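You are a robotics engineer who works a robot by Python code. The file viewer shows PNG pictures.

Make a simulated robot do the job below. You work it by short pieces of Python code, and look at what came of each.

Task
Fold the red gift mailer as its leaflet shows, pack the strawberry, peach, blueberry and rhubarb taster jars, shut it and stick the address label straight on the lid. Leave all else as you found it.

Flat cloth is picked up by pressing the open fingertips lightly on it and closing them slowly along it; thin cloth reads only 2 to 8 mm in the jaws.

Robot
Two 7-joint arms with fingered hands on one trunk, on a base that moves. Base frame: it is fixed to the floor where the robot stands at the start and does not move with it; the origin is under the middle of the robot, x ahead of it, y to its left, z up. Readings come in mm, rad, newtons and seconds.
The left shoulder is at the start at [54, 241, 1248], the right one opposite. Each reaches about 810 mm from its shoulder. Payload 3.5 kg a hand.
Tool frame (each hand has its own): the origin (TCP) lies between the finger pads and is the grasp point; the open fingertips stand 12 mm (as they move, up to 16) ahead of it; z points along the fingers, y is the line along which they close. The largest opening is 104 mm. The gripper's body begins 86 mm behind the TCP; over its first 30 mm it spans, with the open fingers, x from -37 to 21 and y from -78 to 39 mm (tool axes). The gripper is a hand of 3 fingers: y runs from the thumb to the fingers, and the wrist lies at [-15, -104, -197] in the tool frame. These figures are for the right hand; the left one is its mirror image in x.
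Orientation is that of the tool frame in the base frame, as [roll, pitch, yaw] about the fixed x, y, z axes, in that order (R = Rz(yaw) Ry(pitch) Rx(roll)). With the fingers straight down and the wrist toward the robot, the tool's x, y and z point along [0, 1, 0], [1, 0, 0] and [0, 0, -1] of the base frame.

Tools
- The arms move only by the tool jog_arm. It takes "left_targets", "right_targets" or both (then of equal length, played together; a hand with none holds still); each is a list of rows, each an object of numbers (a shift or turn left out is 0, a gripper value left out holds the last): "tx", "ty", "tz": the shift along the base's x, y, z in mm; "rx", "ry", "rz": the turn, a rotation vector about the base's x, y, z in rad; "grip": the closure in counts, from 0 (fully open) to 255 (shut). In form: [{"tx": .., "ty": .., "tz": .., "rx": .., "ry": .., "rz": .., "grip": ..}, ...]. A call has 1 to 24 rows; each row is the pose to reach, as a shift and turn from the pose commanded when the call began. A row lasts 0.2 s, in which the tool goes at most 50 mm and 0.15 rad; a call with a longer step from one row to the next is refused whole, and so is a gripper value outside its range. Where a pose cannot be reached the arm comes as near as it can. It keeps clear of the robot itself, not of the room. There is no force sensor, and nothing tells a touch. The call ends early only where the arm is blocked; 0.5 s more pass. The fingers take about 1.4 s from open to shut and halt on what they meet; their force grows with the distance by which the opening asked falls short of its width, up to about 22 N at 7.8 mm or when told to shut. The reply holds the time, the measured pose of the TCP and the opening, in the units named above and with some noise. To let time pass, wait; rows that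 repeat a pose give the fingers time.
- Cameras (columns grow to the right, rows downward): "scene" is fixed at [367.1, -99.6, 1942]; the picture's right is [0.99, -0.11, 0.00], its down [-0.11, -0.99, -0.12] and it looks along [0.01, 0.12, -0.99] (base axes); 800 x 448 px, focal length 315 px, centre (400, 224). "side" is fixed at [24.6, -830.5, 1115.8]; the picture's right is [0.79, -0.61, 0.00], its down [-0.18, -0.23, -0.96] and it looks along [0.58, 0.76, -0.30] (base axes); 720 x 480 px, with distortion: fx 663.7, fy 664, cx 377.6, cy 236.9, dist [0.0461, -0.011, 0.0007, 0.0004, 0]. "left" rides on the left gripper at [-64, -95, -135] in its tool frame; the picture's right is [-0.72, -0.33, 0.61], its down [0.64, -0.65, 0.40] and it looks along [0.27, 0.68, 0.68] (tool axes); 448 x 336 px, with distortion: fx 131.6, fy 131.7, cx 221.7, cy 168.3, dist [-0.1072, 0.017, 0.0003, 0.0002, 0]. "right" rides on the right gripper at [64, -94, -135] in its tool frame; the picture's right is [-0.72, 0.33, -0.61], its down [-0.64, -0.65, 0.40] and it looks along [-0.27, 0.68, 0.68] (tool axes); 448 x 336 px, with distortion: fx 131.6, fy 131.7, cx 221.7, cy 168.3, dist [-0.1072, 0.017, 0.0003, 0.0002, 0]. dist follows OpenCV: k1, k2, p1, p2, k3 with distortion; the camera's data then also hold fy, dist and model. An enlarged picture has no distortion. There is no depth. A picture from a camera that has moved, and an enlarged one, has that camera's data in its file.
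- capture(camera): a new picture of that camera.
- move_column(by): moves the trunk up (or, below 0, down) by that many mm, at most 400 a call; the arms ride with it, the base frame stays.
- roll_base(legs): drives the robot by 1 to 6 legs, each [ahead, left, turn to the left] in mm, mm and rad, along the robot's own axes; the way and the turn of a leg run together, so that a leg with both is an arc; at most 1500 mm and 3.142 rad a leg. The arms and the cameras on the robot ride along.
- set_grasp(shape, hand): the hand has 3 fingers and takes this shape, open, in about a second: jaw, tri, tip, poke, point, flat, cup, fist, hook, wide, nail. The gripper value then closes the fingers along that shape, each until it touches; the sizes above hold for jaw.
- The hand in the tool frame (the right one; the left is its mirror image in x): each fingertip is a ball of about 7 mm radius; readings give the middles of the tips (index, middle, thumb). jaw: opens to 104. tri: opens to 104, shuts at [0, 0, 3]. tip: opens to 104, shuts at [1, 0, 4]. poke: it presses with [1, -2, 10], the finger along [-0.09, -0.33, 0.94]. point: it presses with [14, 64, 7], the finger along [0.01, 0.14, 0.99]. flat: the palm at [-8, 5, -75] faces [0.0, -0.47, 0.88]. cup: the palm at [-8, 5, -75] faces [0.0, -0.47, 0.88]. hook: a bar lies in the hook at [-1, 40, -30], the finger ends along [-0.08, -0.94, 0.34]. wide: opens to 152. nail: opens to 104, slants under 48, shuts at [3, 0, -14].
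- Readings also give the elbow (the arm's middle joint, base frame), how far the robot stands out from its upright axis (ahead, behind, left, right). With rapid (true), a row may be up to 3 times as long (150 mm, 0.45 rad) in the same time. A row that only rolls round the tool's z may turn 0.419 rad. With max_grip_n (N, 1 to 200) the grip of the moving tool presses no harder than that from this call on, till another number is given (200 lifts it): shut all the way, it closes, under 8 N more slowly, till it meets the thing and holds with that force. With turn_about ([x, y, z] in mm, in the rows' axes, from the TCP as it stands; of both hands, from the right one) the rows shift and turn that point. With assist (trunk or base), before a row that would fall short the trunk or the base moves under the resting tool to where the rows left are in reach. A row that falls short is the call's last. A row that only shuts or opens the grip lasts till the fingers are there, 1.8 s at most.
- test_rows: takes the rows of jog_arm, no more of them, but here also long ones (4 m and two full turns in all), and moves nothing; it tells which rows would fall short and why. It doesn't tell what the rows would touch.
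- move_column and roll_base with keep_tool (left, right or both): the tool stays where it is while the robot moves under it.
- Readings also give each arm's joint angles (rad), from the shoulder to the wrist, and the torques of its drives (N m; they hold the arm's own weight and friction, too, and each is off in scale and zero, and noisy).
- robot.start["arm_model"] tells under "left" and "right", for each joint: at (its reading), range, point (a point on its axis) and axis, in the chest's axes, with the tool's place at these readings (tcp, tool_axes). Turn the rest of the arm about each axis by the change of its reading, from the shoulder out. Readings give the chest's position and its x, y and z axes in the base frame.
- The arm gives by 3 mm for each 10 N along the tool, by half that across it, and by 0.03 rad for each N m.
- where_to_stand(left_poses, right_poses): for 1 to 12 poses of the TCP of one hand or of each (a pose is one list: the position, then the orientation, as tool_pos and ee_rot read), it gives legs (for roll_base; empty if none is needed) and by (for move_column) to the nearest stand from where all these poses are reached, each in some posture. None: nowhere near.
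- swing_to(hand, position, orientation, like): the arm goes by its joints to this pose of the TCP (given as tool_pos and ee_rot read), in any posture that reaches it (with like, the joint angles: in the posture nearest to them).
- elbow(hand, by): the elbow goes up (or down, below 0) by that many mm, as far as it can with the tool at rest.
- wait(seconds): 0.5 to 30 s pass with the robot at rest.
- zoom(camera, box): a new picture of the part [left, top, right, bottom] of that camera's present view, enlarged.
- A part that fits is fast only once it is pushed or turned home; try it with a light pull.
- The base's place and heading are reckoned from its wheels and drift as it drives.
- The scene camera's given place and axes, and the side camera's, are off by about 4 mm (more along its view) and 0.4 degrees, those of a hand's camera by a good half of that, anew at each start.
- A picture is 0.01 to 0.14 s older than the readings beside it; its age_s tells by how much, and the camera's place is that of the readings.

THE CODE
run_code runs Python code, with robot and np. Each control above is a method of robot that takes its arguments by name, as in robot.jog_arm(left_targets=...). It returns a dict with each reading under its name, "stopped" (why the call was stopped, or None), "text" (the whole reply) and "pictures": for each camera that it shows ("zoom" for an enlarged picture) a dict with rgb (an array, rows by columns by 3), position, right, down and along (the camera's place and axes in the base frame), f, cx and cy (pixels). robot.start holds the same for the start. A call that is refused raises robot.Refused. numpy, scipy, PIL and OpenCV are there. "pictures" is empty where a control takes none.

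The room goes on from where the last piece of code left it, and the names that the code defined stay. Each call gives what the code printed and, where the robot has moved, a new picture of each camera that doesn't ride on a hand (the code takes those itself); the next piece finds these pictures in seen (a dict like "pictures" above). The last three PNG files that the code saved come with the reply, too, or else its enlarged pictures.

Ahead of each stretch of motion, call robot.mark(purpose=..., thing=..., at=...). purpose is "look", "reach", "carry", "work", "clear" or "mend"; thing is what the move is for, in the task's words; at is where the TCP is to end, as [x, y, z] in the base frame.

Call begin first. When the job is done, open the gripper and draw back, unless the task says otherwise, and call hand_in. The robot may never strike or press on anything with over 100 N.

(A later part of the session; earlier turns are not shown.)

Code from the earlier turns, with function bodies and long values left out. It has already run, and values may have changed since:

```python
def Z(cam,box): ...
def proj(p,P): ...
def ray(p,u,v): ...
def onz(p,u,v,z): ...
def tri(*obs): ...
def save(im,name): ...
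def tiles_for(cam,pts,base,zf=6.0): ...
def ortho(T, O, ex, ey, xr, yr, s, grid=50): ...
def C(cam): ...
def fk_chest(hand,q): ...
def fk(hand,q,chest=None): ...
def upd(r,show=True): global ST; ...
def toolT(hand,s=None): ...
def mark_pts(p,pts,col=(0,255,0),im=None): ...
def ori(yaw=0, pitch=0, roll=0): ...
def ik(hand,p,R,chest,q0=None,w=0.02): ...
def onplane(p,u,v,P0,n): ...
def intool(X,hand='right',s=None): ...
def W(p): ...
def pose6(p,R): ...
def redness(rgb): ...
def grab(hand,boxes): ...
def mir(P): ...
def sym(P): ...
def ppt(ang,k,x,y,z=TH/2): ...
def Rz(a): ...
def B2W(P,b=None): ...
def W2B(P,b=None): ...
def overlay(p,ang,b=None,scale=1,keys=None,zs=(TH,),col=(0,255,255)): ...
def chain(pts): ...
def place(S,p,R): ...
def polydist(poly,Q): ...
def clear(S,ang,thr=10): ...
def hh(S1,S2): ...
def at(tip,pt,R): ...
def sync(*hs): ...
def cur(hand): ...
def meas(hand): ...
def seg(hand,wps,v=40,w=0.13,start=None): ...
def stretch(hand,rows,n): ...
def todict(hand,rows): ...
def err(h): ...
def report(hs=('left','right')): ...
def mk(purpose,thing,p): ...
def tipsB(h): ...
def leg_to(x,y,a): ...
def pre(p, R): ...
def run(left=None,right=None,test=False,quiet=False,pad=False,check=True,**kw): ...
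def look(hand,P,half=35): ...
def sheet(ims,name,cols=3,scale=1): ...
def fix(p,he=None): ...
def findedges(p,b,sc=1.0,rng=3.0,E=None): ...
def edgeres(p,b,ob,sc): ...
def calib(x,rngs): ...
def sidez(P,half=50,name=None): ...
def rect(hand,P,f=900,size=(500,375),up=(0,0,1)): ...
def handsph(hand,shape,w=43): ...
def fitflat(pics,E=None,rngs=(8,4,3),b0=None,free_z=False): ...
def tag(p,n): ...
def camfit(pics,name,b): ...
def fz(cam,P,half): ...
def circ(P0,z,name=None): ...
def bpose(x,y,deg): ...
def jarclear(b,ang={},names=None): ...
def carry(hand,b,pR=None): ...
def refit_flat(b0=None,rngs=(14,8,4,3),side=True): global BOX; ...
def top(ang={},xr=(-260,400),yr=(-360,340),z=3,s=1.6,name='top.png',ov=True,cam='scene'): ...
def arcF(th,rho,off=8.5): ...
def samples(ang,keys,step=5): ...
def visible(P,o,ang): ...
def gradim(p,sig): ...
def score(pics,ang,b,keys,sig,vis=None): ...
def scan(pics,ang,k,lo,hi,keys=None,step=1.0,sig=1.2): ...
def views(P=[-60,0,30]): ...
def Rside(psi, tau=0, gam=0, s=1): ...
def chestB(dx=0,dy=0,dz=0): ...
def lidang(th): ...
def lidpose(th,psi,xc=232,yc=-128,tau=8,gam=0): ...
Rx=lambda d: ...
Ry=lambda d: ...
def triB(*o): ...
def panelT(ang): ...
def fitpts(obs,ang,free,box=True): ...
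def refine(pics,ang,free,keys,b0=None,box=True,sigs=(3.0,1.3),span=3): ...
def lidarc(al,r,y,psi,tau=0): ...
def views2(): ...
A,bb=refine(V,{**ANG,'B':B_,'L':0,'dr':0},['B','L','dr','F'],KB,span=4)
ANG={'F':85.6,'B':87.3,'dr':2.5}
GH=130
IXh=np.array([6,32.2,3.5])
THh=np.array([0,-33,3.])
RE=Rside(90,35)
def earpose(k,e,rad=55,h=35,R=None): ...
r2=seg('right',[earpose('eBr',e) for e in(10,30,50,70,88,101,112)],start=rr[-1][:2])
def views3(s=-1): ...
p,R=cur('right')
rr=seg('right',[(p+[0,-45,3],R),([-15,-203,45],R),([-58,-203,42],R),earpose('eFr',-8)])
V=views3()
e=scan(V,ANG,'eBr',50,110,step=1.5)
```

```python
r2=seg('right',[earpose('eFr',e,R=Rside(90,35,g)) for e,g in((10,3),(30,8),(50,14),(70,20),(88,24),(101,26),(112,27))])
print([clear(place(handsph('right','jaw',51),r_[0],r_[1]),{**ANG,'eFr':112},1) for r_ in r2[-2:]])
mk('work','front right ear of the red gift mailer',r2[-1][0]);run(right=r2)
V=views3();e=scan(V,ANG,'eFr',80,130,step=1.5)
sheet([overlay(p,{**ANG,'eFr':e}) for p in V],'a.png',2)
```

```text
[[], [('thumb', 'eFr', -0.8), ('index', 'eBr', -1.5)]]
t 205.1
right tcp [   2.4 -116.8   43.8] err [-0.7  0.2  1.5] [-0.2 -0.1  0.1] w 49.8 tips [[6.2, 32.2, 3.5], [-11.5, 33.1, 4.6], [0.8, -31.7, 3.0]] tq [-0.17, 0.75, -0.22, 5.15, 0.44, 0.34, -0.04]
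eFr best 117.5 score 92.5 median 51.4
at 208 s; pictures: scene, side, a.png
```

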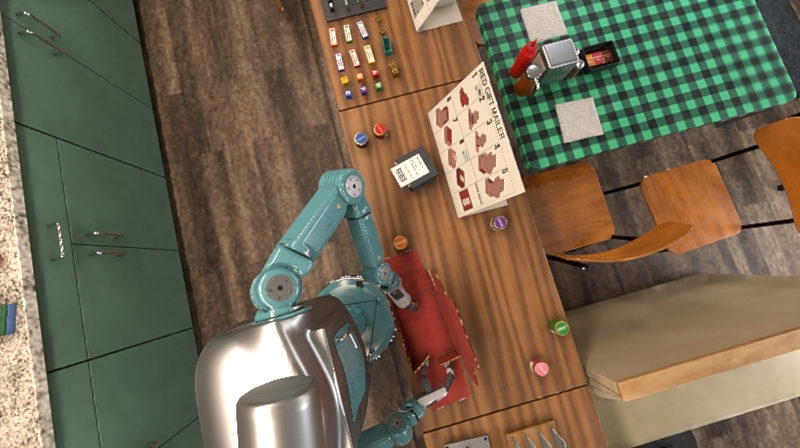

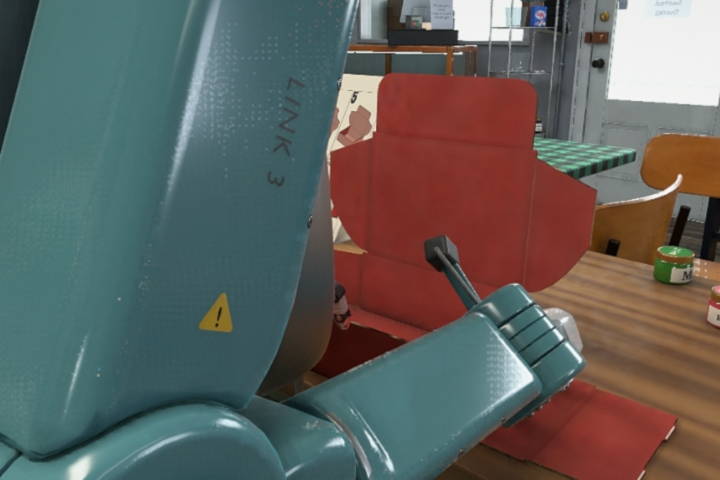

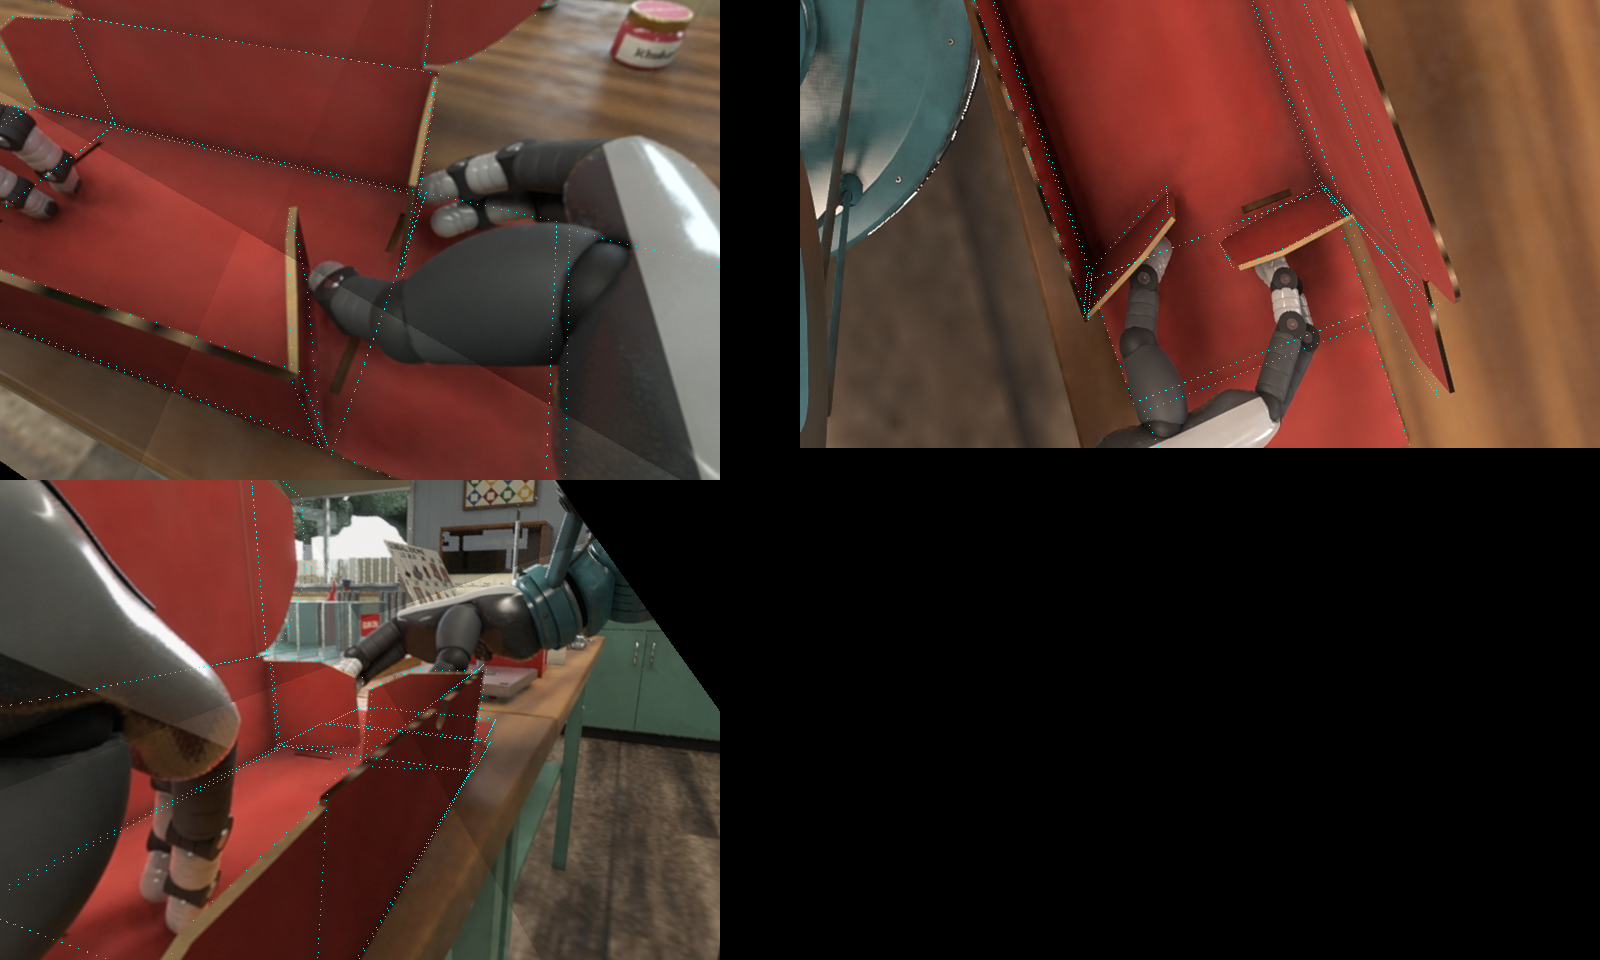

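```python
ANG.update(eFr=88,B=85)
p,R=cur('right');RHr=ori(80,1)
rr=seg('right',[(p+[0,-35,8],R),(p+[0,-35,75],Rside(90,55,10)),([-5,-70,125],ori(55,0),60),([0,-25,100],RHr,0),([0,-25,22],RHr,0),([0,-25,8.5],RHr,0,7)])
pl,Rl=cur('left');RL_=Rside(90,35,0,-1)
ll=seg('left',[(pl+[0,0,30],Rl),([-5,190,90],ori(-60,5,25),60),([25,225,85],RL_,GH),([60,215,50],RL_,GH),(*earpose('eBl',-8),GH)])
n=max(len(ll),len(rr));l2=stretch('left',ll,n);r2=stretch('right',rr,n)
print(n,min(hh(place(handsph('left','jaw',80),a[0],a[1]),place(handsph('right','jaw',104),b[0],b[1])) for a,b in zip(l2,r2)))
def wd(g,d=104): return d if g is None else 104*(1-g/255)
print([[c for c in clear(place(handsph('left','jaw',wd(a[2])),a[0],a[1]),ANG,5)] for a in l2[2:]]);print([[c for c in clear(place(handsph('right','jaw',wd(a[2],51)),a[0],a[1]),ANG,5) if c[1] not in('floor','table')] for a in r2])
run(left=ll,right=rr,test=True)
```

```text
23 (114, 'thumb', 'index')
[[], [], [], [], [], [], [], [], [], [], [], [], [], [], [], [], [], [], [], [('index', 'eBl', 4.9)], []]
[[], [], [], [], [], [], [], [], [], [], [], [], [], [], [], [], [], [], [], [], [], [], []]
every row is in reach
at 210 s; pictures: scene, side
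```

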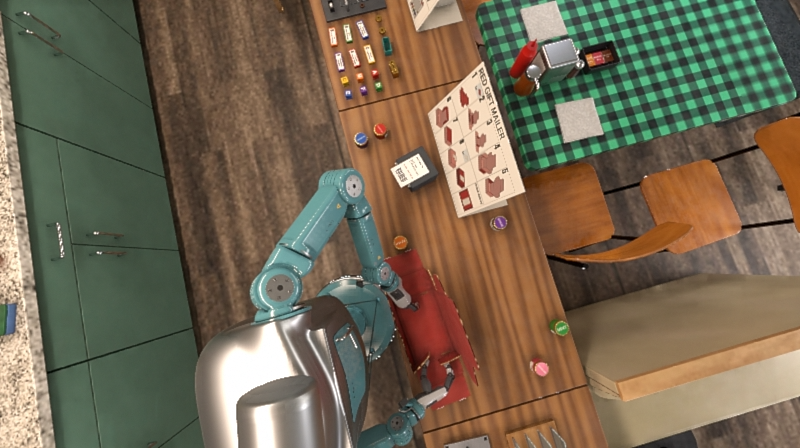

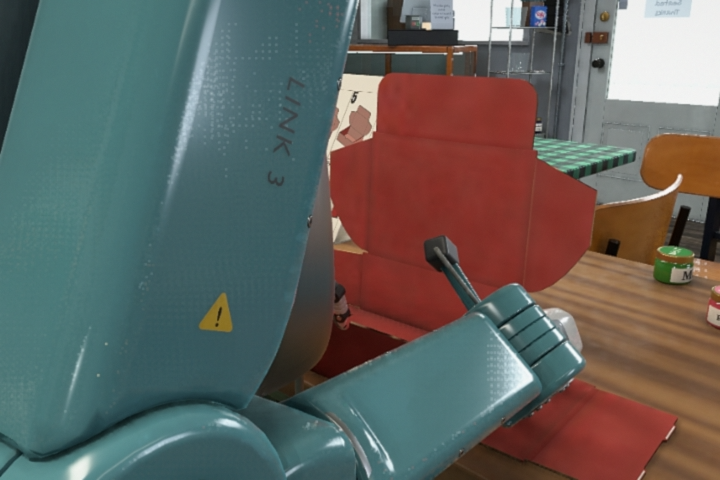

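```python
mk('reach','back left ear of the red gift mailer',ll[-1][0]);run(left=ll,right=rr)
def views4(): return [rect('right',[0,100,35],420,size=(720,480)),fz('scene',[0,0,40],100),rect('left',[0,60,35],420,size=(720,480)),fz('side',[20,-60,110],190)]
V=views4();KB=['Sr','Ir','Il','eBr','eBl','dr','dl','T','F','eFr','eFl']
A,bb=refine(V,ANG,['B','L','F','eFr','eBr'],KB,span=3)
sheet([overlay(p,A,bb) for p in V],'a.png',2)
```

```text
t 215.6
left tcp [ 63.3 171.1  33.3] err [-0.1 -1.   1.2] [ 0.2 -0.3  0.1] w 51.2 tips [[-5.9, 31.7, 4.5], [11.3, 33.3, 3.4], [0.1, -34.4, 3.5]] tq [7.48, 5.08, 2.82, 4.4, 0.1, -0.12, -0.02]
right tcp [ -1.2 -23.3  11. ] err [-1.2  1.7  2.5] [ 0.4 -0.3  0.2] w 97.4 tips [[6.0, 57.7, 3.1], [-11.8, 58.4, 3.6], [0.2, -59.8, 0.1]] tq [5.76, 1.37, 2.18, 3.24, 0.19, 0.26, 0.03]
{'B': 84.8, 'L': 0.9, 'F': 85.7, 'eFr': 89.3, 'eBr': 85.6} move [-0.1 -0.7  0. ] -0.2 score 994
at 216 s; pictures: scene, side, a.png
```

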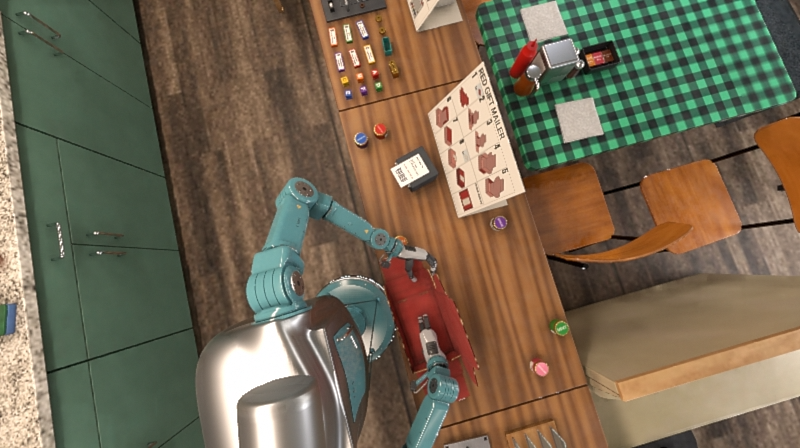

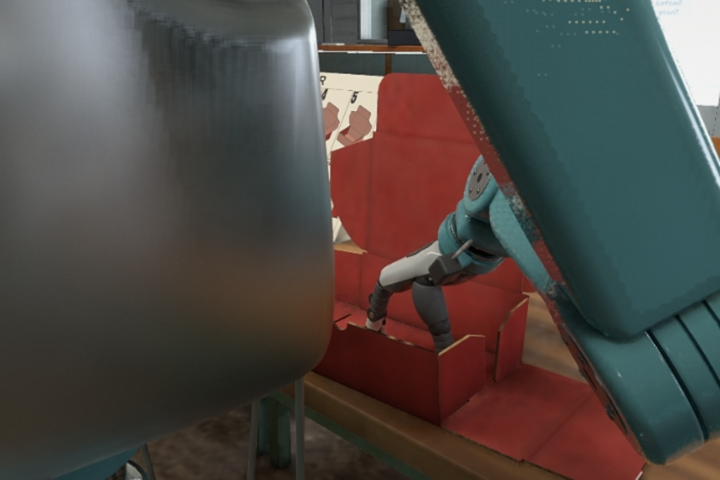

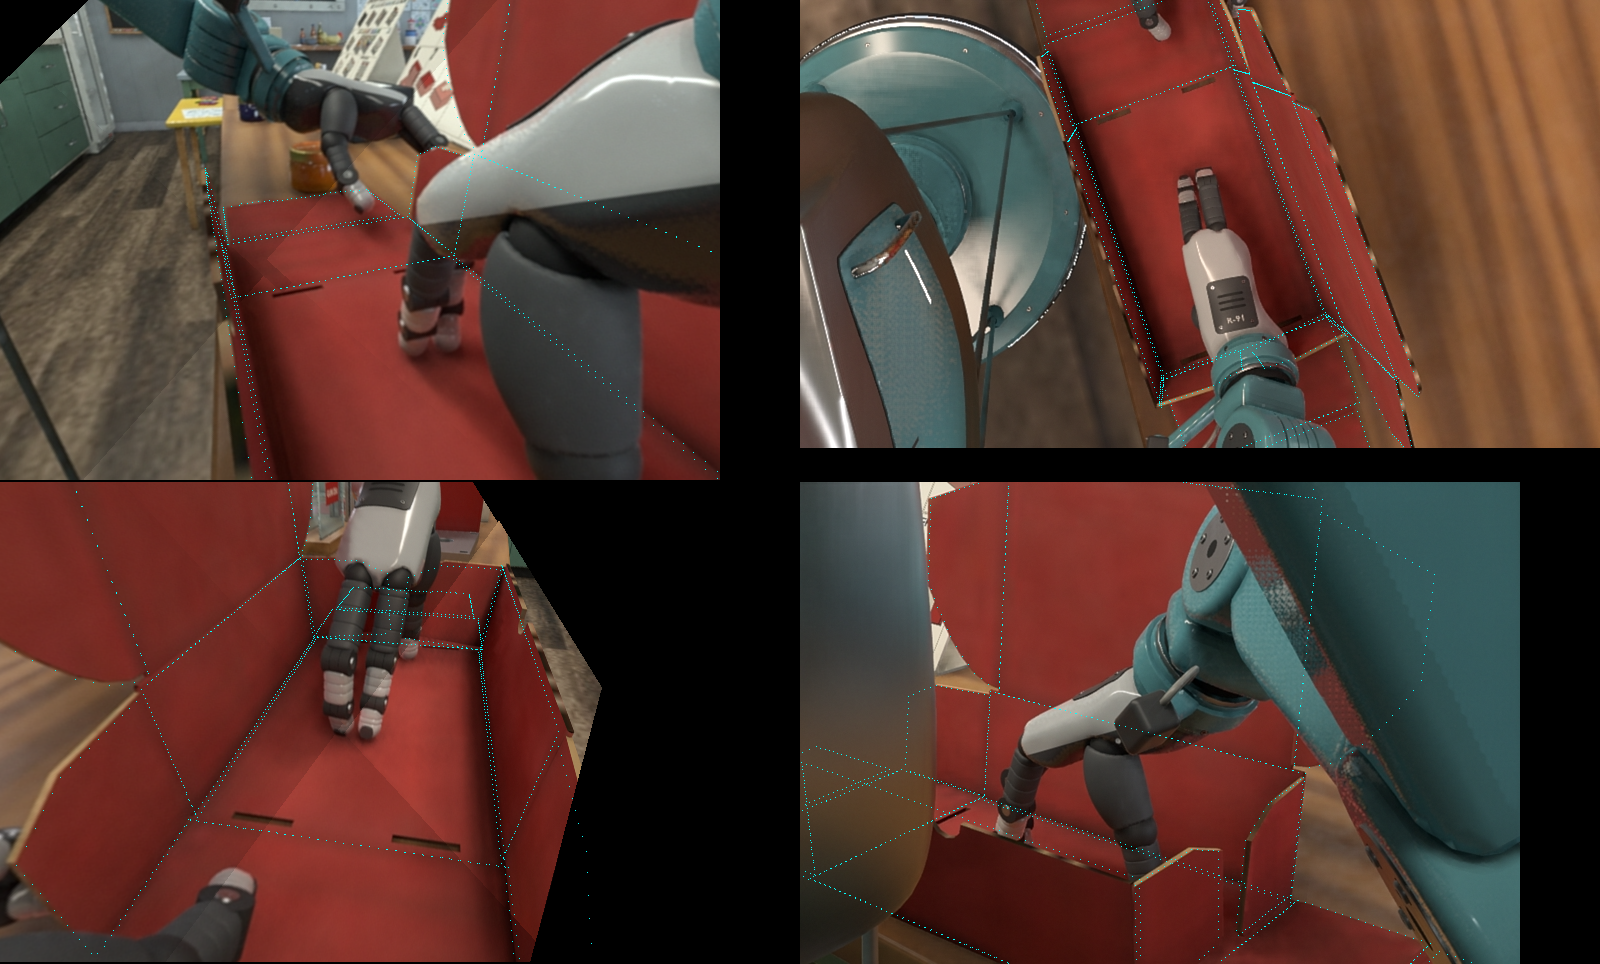

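```python
BOX=bb;ANG.update(F=85.7,B=85,eFr=89,eBr=85)
l2=seg('left',[earpose('eBl',e) for e in(10,30,50,70,88,101,112)])
mk('work','back left ear of the red gift mailer',l2[-1][0]);run(left=l2)
V=views3(1);e=scan(V,ANG,'eBl',80,130,step=1.5)
p,R=cur('left')
ll=seg('left',[(p+[0,45,3],R),([-15,203,45],R),([-58,203,42],R),earpose('eFl',-8)])
mk('reach','front left ear of the red gift mailer',ll[-1][0]);run(left=ll)
V=views3(1);e=scan(V,ANG,'eBl',50,110,step=1.5);ANG['eBl']=e
sheet([overlay(p,ANG) for p in V],'a.png',2)
```

```text
t 218.2
left tcp [ -5.9 106.6  40.3] err [0.7 0.5 2.1] [-0.  -0.2 -0.2] w 50.4 tips [[-6.1, 31.3, 4.3], [11.3, 33.3, 3.4], [0.1, -34.4, 3.5]] tq [4.9, 3.66, 2.13, 4.93, -0.44, 0.3, -0.01]
eBl best 116.0 score 100.4 median 38.8
t 223.4
left tcp [-62.5 169.6  38.1] err [-0.4  1.4  1.1] [ 0.1 -0.3 -0.2] w 51.2 tips [[-6.4, 31.6, 4.0], [11.3, 33.3, 3.4], [0.1, -34.4, 3.5]] tq [0.22, 4.26, 1.78, 4.63, 0.09, 0.3, -0.03]
eBl best 87.5 score 125.8 median 36.3
at 227 s; pictures: scene, side, a.png
```

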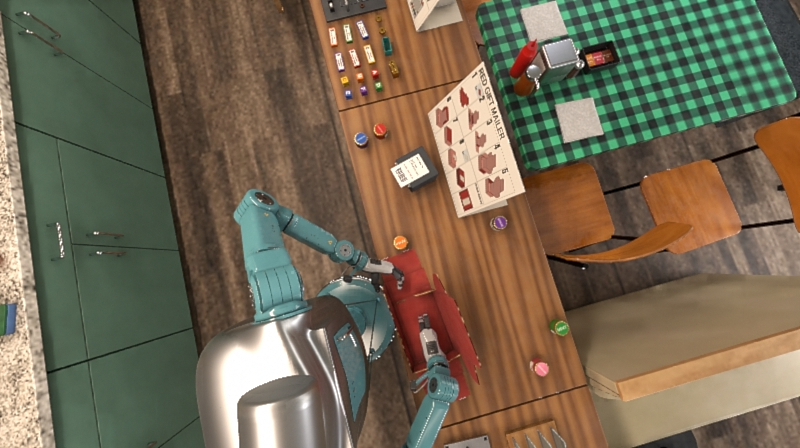

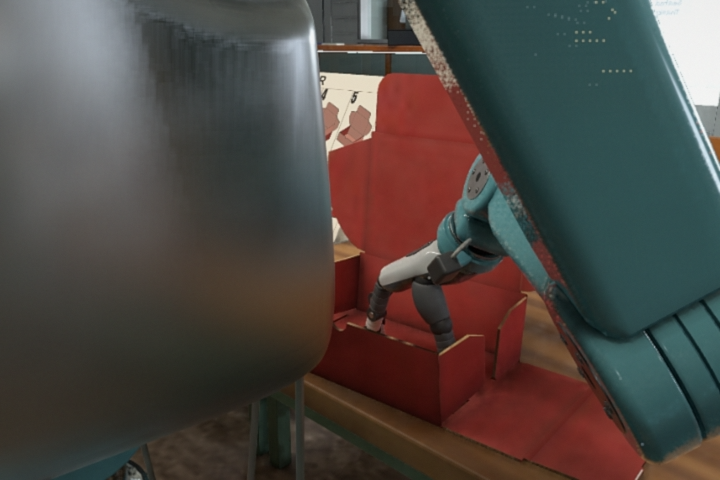

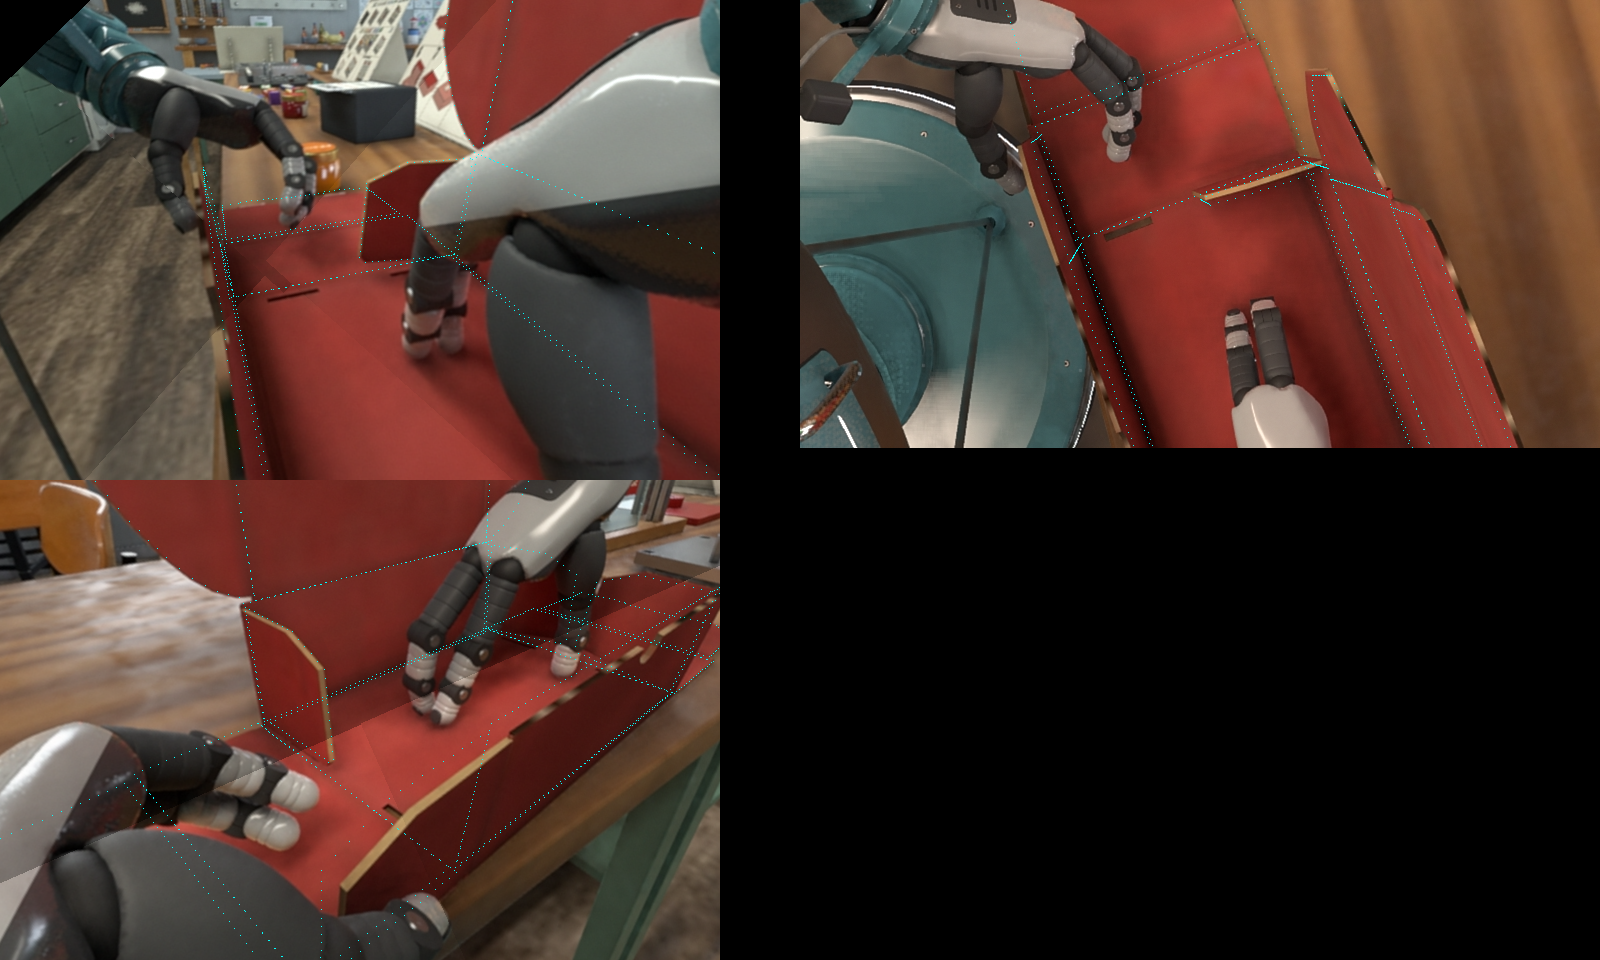

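```python
V=views4()+V[2:]
A,bb=refine(V,{**ANG,'F':83,'eFl':0},['B','F','eFl','eBl','eFr'],KB,b0=np.r_[B2W([-1.5,0,0]),BOX[3]],span=3)
sheet([overlay(p,A,bb) for p in V[1:]],'a.png',2)
```

```text
{'B': 84.3, 'F': 83.1, 'eFl': -0.4, 'eBl': 87.5, 'eFr': 88.5} move [-1.2  1.1  0. ] 0.7 score 1350
at 232 s; pictures: a.png
```

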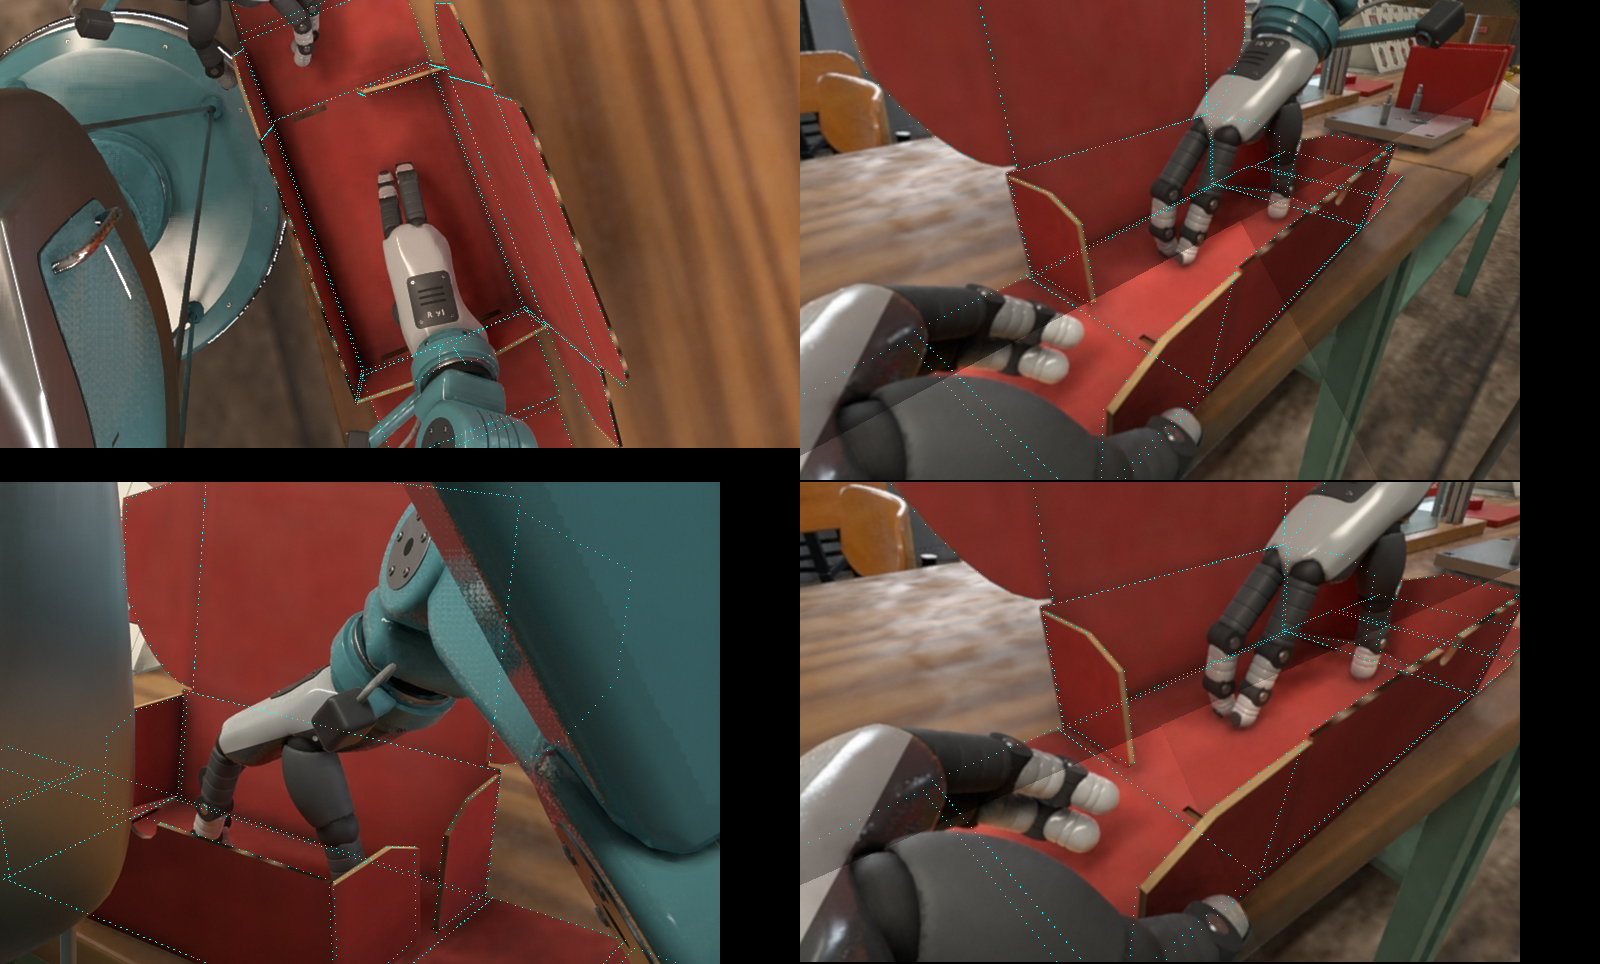

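```python
BOX=bb;ANG.update(F=83.5,B=84.3,eBl=87.5,eFr=88.5)
l2=seg('left',[earpose('eFl',e,R=Rside(90,35,g,-1)) for e,g in((10,3),(30,8),(50,14),(70,20),(88,24),(99,26),(107,27))])
mk('work','front left ear of the red gift mailer',l2[-1][0]);run(left=l2)
V=views3(1);e=scan(V,ANG,'eFl',80,130,step=1.5)
sheet([overlay(p,{**ANG,'eFl':e}) for p in V],'a.png',2)
```

```text
t 234.1
left tcp [  2.8 120.3  44.2] err [ 0.2 -1.4 -0.1] [-0.1 -0.2 -0. ] w 49.9 tips [[-6.4, 31.6, 4.0], [11.3, 33.3, 3.4], [-0.5, -31.8, 3.3]] tq [1.58, 2.02, 0.56, 5.81, -0.49, 0.45, -0.04]
eFl best 111.5 score 65.2 median 36.7
at 238 s; pictures: scene, side, a.png
```

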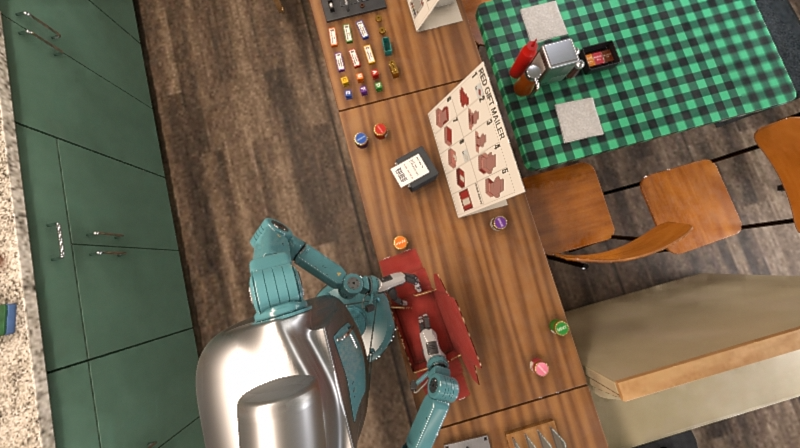

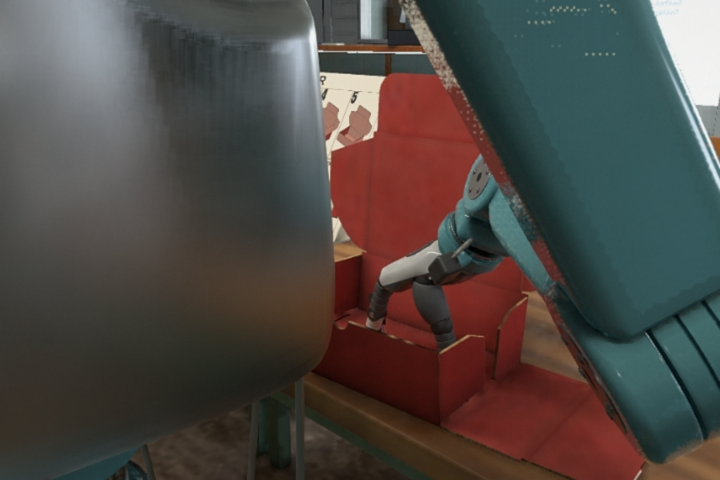

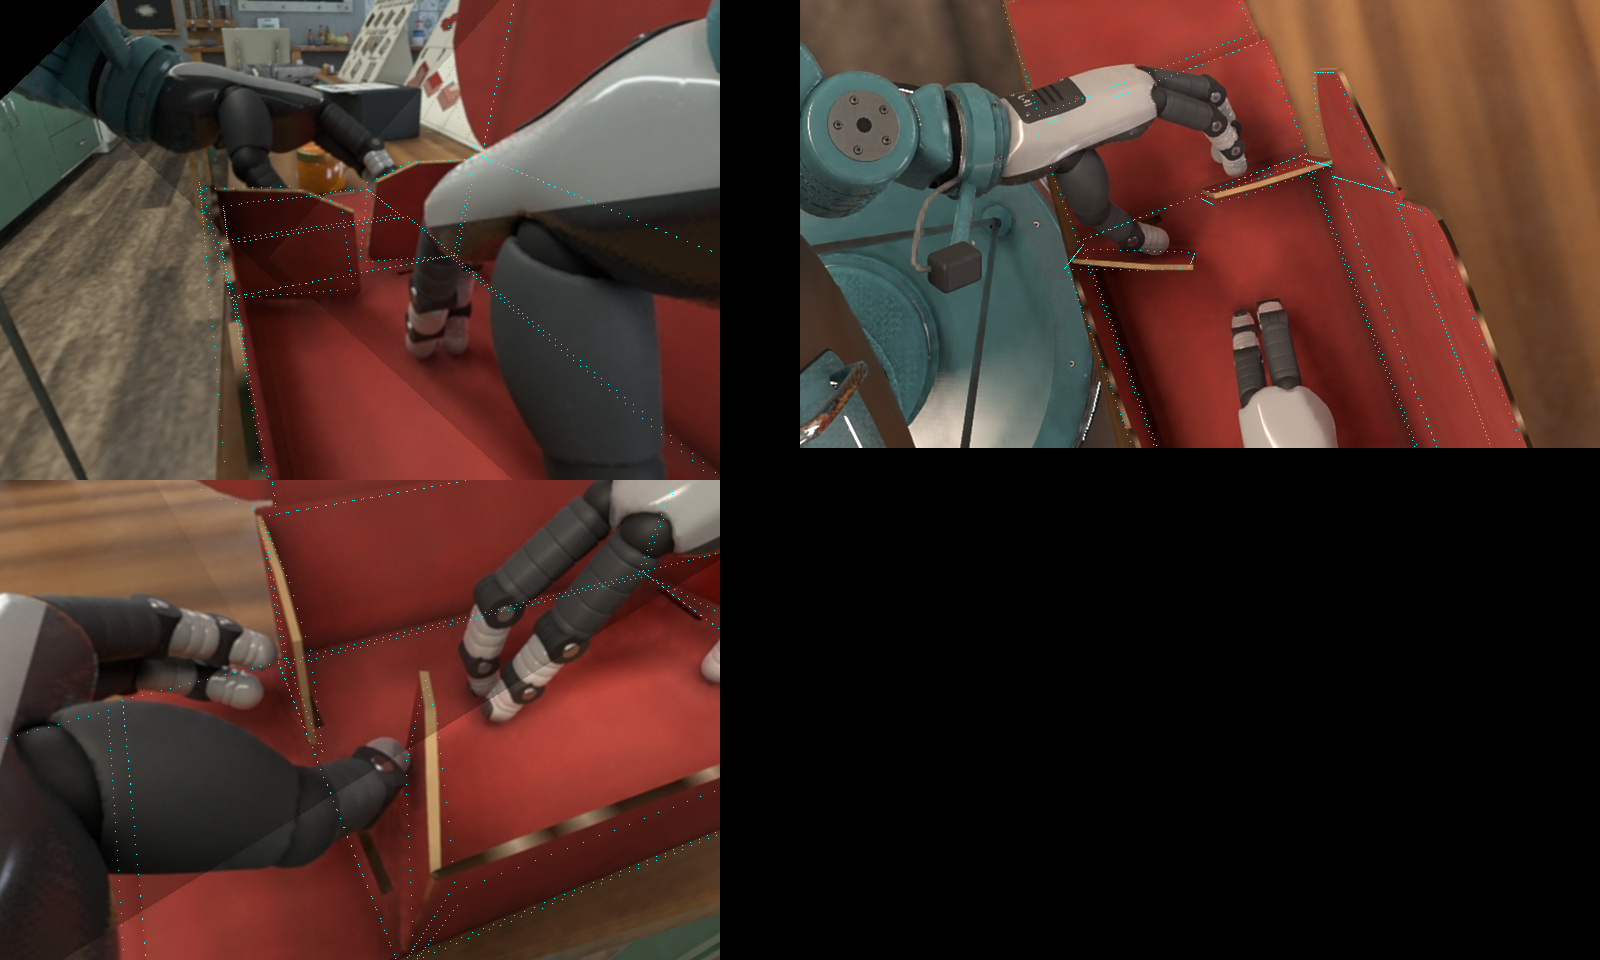

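```python
ANG.update(eFl=83)
bN=bpose(-22,-55,0)
def inN(p,R,b): return W2B(B2W(p,b)),Rz(b[3]-BOX[3])@R
RW=ori(45,45)
p,R=cur('right')
rr=seg('right',[(p+[0,0,50],R),([0,-70,130],ori(70,8),70),(*inN(at(THh,[-75,-300,70],RW),RW,bN),GH)])
RP=ori(0,-25);pPin=ppt(ANG,'F',-76.5-54,-27)
pl,Rl=cur('left')
ll=seg('left',[(pl+[0,30,8],Rl),(pl+[-10,35,70],Rside(90,55,15,-1)),([-60,60,130],ori(0,-15)),(pPin+[0,0,55],RP),(pPin,RP,GH,20)])
n=max(len(ll),len(rr));l2=stretch('left',ll,n);r2=stretch('right',rr,n)
print(n,min(hh(place(handsph('left','jaw',51),a[0],a[1]),place(handsph('right','jaw',104),b[0],b[1])) for a,b in zip(l2,r2)))
print([[c for c in clear(place(handsph('left','jaw',51),a[0],a[1]),ANG,5)] for a in l2[1:]]);print([[c for c in clear(place(handsph('right','jaw',wd(a[2])),a[0],a[1]),ANG,5) if c[1] not in('floor','table')] for a in r2])
run(left=ll,right=rr,test=True)
```

```text
17 (84, 'thumb', 'index')
[[], [], [], [], [], [], [], [], [], [], [], [], [], [], [], []]
[[], [], [], [], [], [], [], [], [], [], [], [], [], [], [], [], []]
left hand would fall short: row 6, 7, 8, 9, 10, 11 (row 6: joint 4 at its end (1 is at the shoulder); short by 17.0 mm and 0.105 rad; another posture of the arm reaches the last pose; with assist the robot looks for a place from which the rows are in reach)
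at 240 s; pictures: scene, side
```

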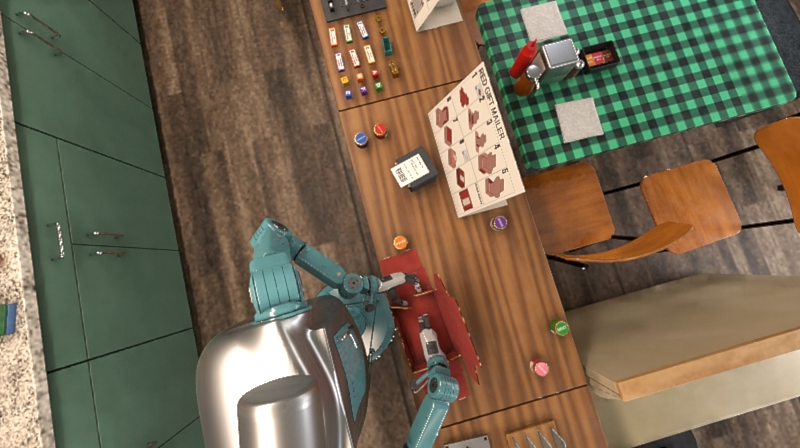

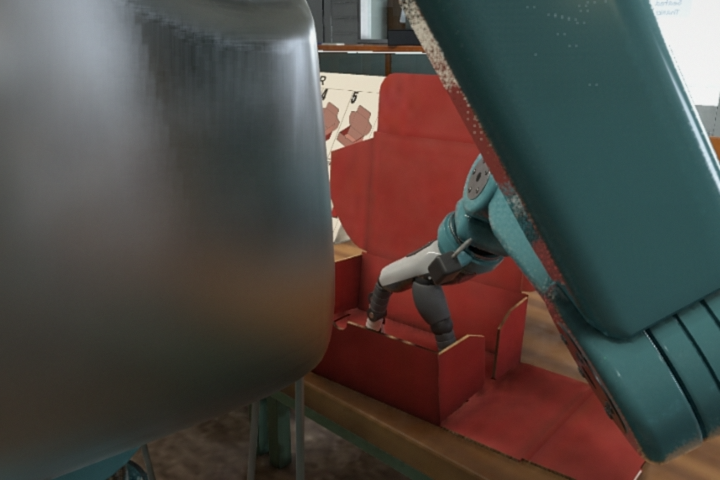

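```python
ll=seg('left',[(pl+[0,28,8],Rside(90,35,15,-1)),([5,150,102],Rside(90,45,-15,-1)),([-5,50,104],ori(-15,-20,20)),([-50,-20,106],RP),(pPin+[0,0,42],RP),(pPin,RP,GH,20)])
n=max(len(ll),len(rr));l2=stretch('left',ll,n);r2=stretch('right',rr,n)
print(n,min(hh(place(handsph('left','jaw',51),a[0],a[1]),place(handsph('right','jaw',104),b[0],b[1])) for a,b in zip(l2,r2)))
print([[c for c in clear(place(handsph('left','jaw',51),a[0],a[1]),ANG,5)] for a in l2[1:]])
ok=run(left=ll,right=rr,test=True)
```

```text
25 (72, 'thumb', 'index')
[[], [], [], [], [], [], [], [], [], [], [], [], [], [], [], [], [], [], [], [], [], [], [], []]
every row is in reach
at 242 s; pictures: scene, side
```

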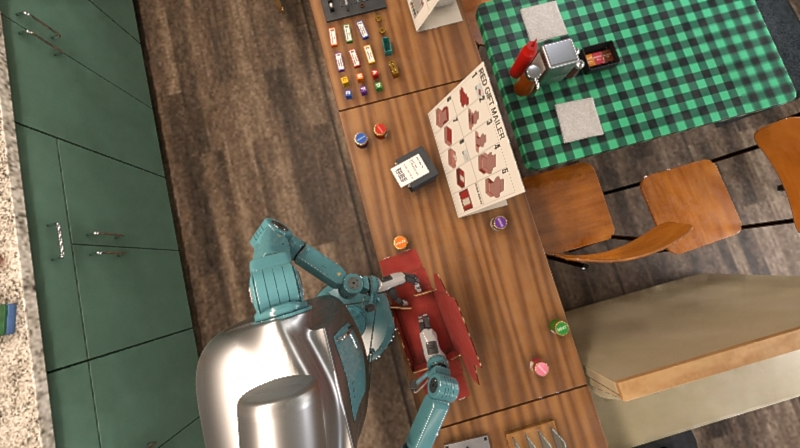

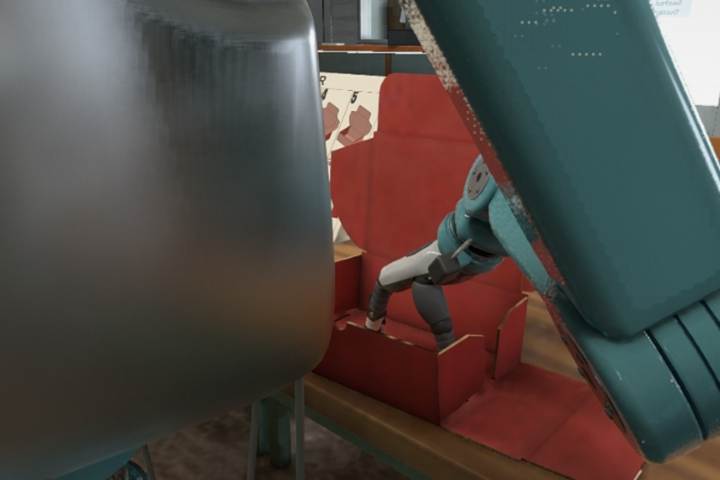

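```python
pPin=ppt(ANG,'F',-76.5-54,-27)+[5,0,0]
ll=seg('left',[(pl+[0,28,8],Rside(90,35,15,-1)),([5,150,102],Rside(90,45,-15,-1)),([-5,50,104],ori(-15,-20,20)),([-50,-20,106],RP),(pPin+[0,0,42],RP),(pPin,RP,GH,21)])
mk('reach','front wall of the red gift mailer',pPin);run(left=ll,right=rr)
run(left=[(pPin,RP,255)],max_grip_n=14);print(tipsB('left').round(1))
def views5(): return [rect('right',[0,-80,50],420,size=(720,480)),fz('scene',[0,0,40],110),rect('left',[20,0,35],300,size=(720,480)),fz('side',[20,-60,80],200)]
V=views5();A,bb=refine(V,ANG,['B','F','eFl','eBl','eFr','eBr'],KB,span=3)
sheet([overlay(p,A,bb) for p in V],'a.png',2)
```

```text
t 247.7
left tcp [-77.  -25.9  57.2] err [0.6 1.1 2. ] [ 0.1  0.  -0. ] w 51.4 tips [[-6.4, 31.6, 4.0], [11.3, 33.3, 3.4], [0.4, -33.7, 3.3]] tq [12.1, -1.75, 3.11, 3.47, -0.41, 0.01, -0.02]
right tcp [  20.5 -284.9   96.2] err [0.1 0.9 0.7] [0.1 0.1 0.3] w 50.6 tips [[7.0, 33.5, 3.6], [-11.3, 31.7, 4.0], [-0.2, -32.5, 2.5]] tq [2.54, 7.25, 3.13, 4.25, 0.68, -0.07, 0.16]
t 250.0
left tcp [-76.7 -25.4  58.5] err [0.9 1.6 3.3] [ 0.1 -0.  -0. ] w 4.5 tips [[-5.8, 5.3, 4.0], [10.7, 5.8, 2.9], [-0.3, -10.5, 2.0]] tq [11.67, -2.73, 3.15, 3.5, -0.3, -0.04, 0.02]
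[[-73.6 -31.2  52.6]
 [-72.6 -14.7  53.4]
 [-87.  -25.7  61.1]]
{'B': 83.9, 'F': 92.0, 'eFl': 87.1, 'eBl': 87.8, 'eFr': 86.4, 'eBr': 83.8} move [-7.4 -1.   0. ] -1.2 score 1091
at 250 s; pictures: scene, side, a.png
```

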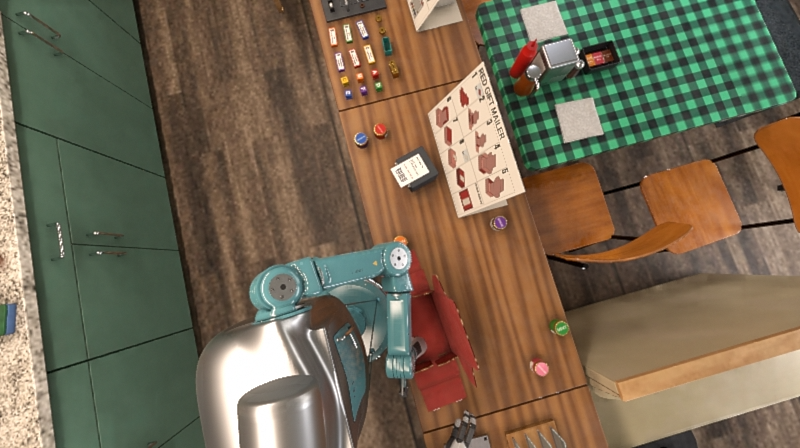

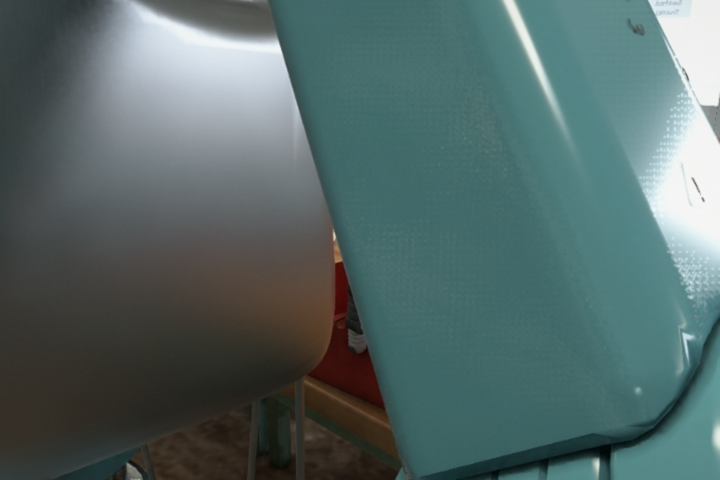

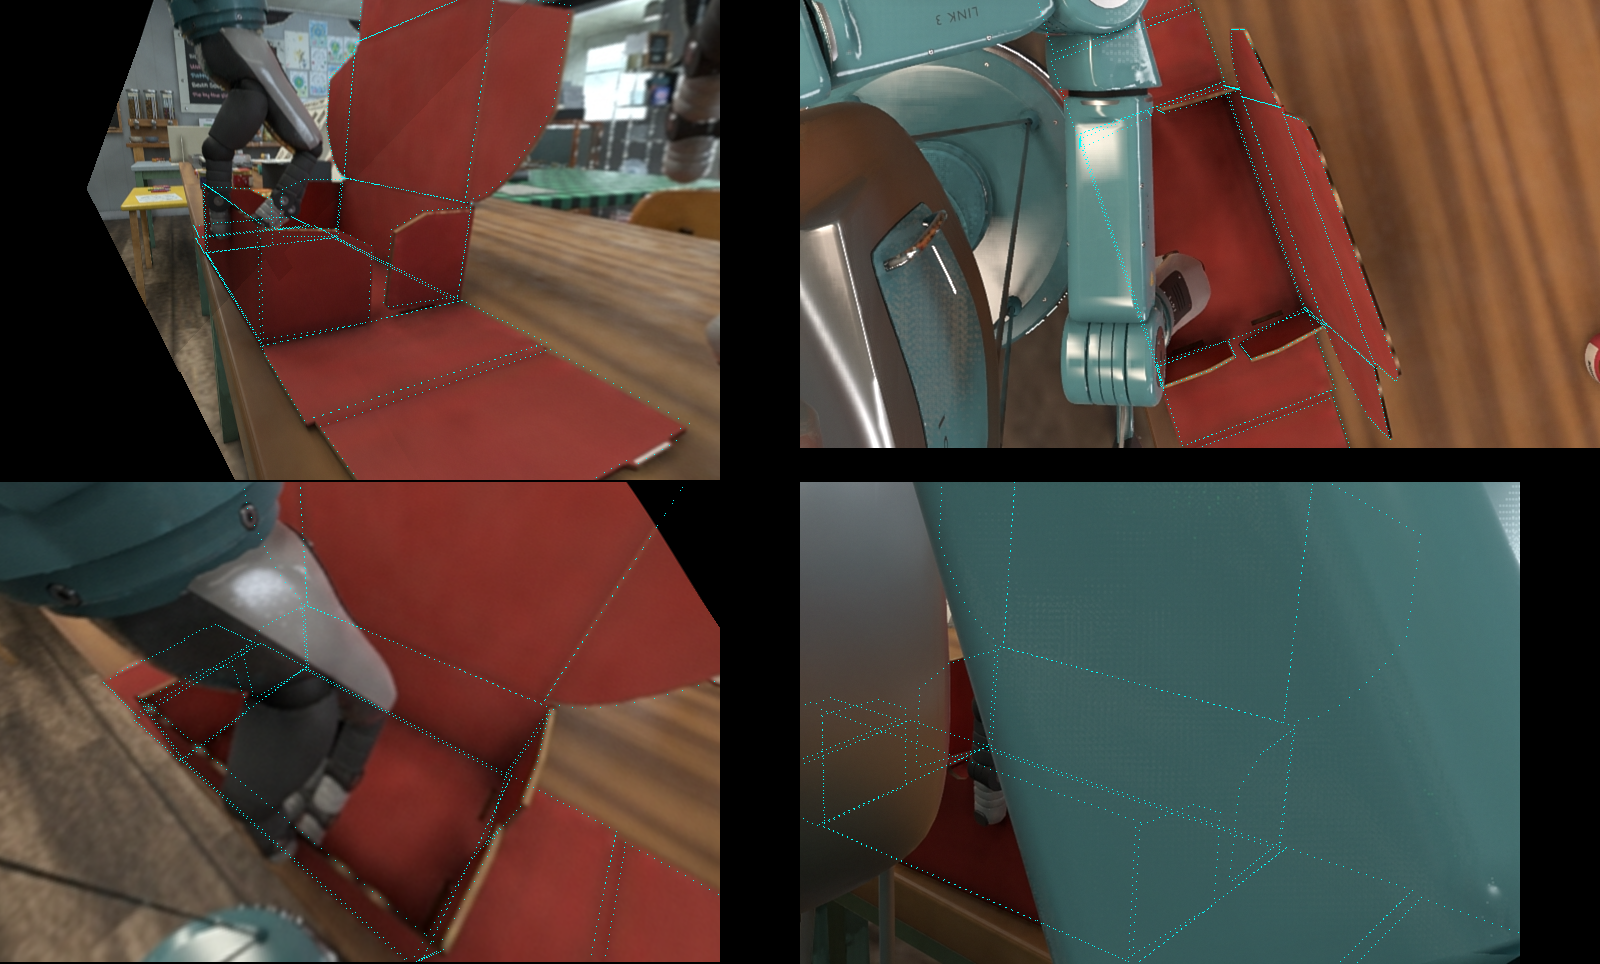

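```python
import inspect
BOX=bb.copy(); ANG.update({k:float(v) for k,v in A.items()})
sync('left','right') if False else None
V=views5()
sheet([overlay(p,ANG) for p in V],'v.png',cols=2)
s=robot.capture(camera='scene');save(s['pictures']['scene']['rgb'],'scene.png')
report()
```

```text
left tcp [-68.8 -25.8  58.5] err [0.9 1.6 3.3] [ 0.1 -0.  -0. ] w 4.5 tips [[-5.8, 5.3, 4.0], [10.7, 5.8, 2.9], [-0.3, -10.5, 2.0]] tq [11.67, -2.73, 3.15, 3.5, -0.3, -0.04, 0.02]
right tcp [  33.7 -283.    96.2] err [0.1 1.2 0.7] [-0.   0.1  0.1] w 50.6 tips [[7.0, 33.5, 3.6], [-11.3, 31.7, 4.0], [-0.2, -32.5, 2.5]] tq [2.37, 6.7, 3.48, 4.06, 0.76, -0.15, 0.1]
at 250 s; pictures: v.png, scene.png
```

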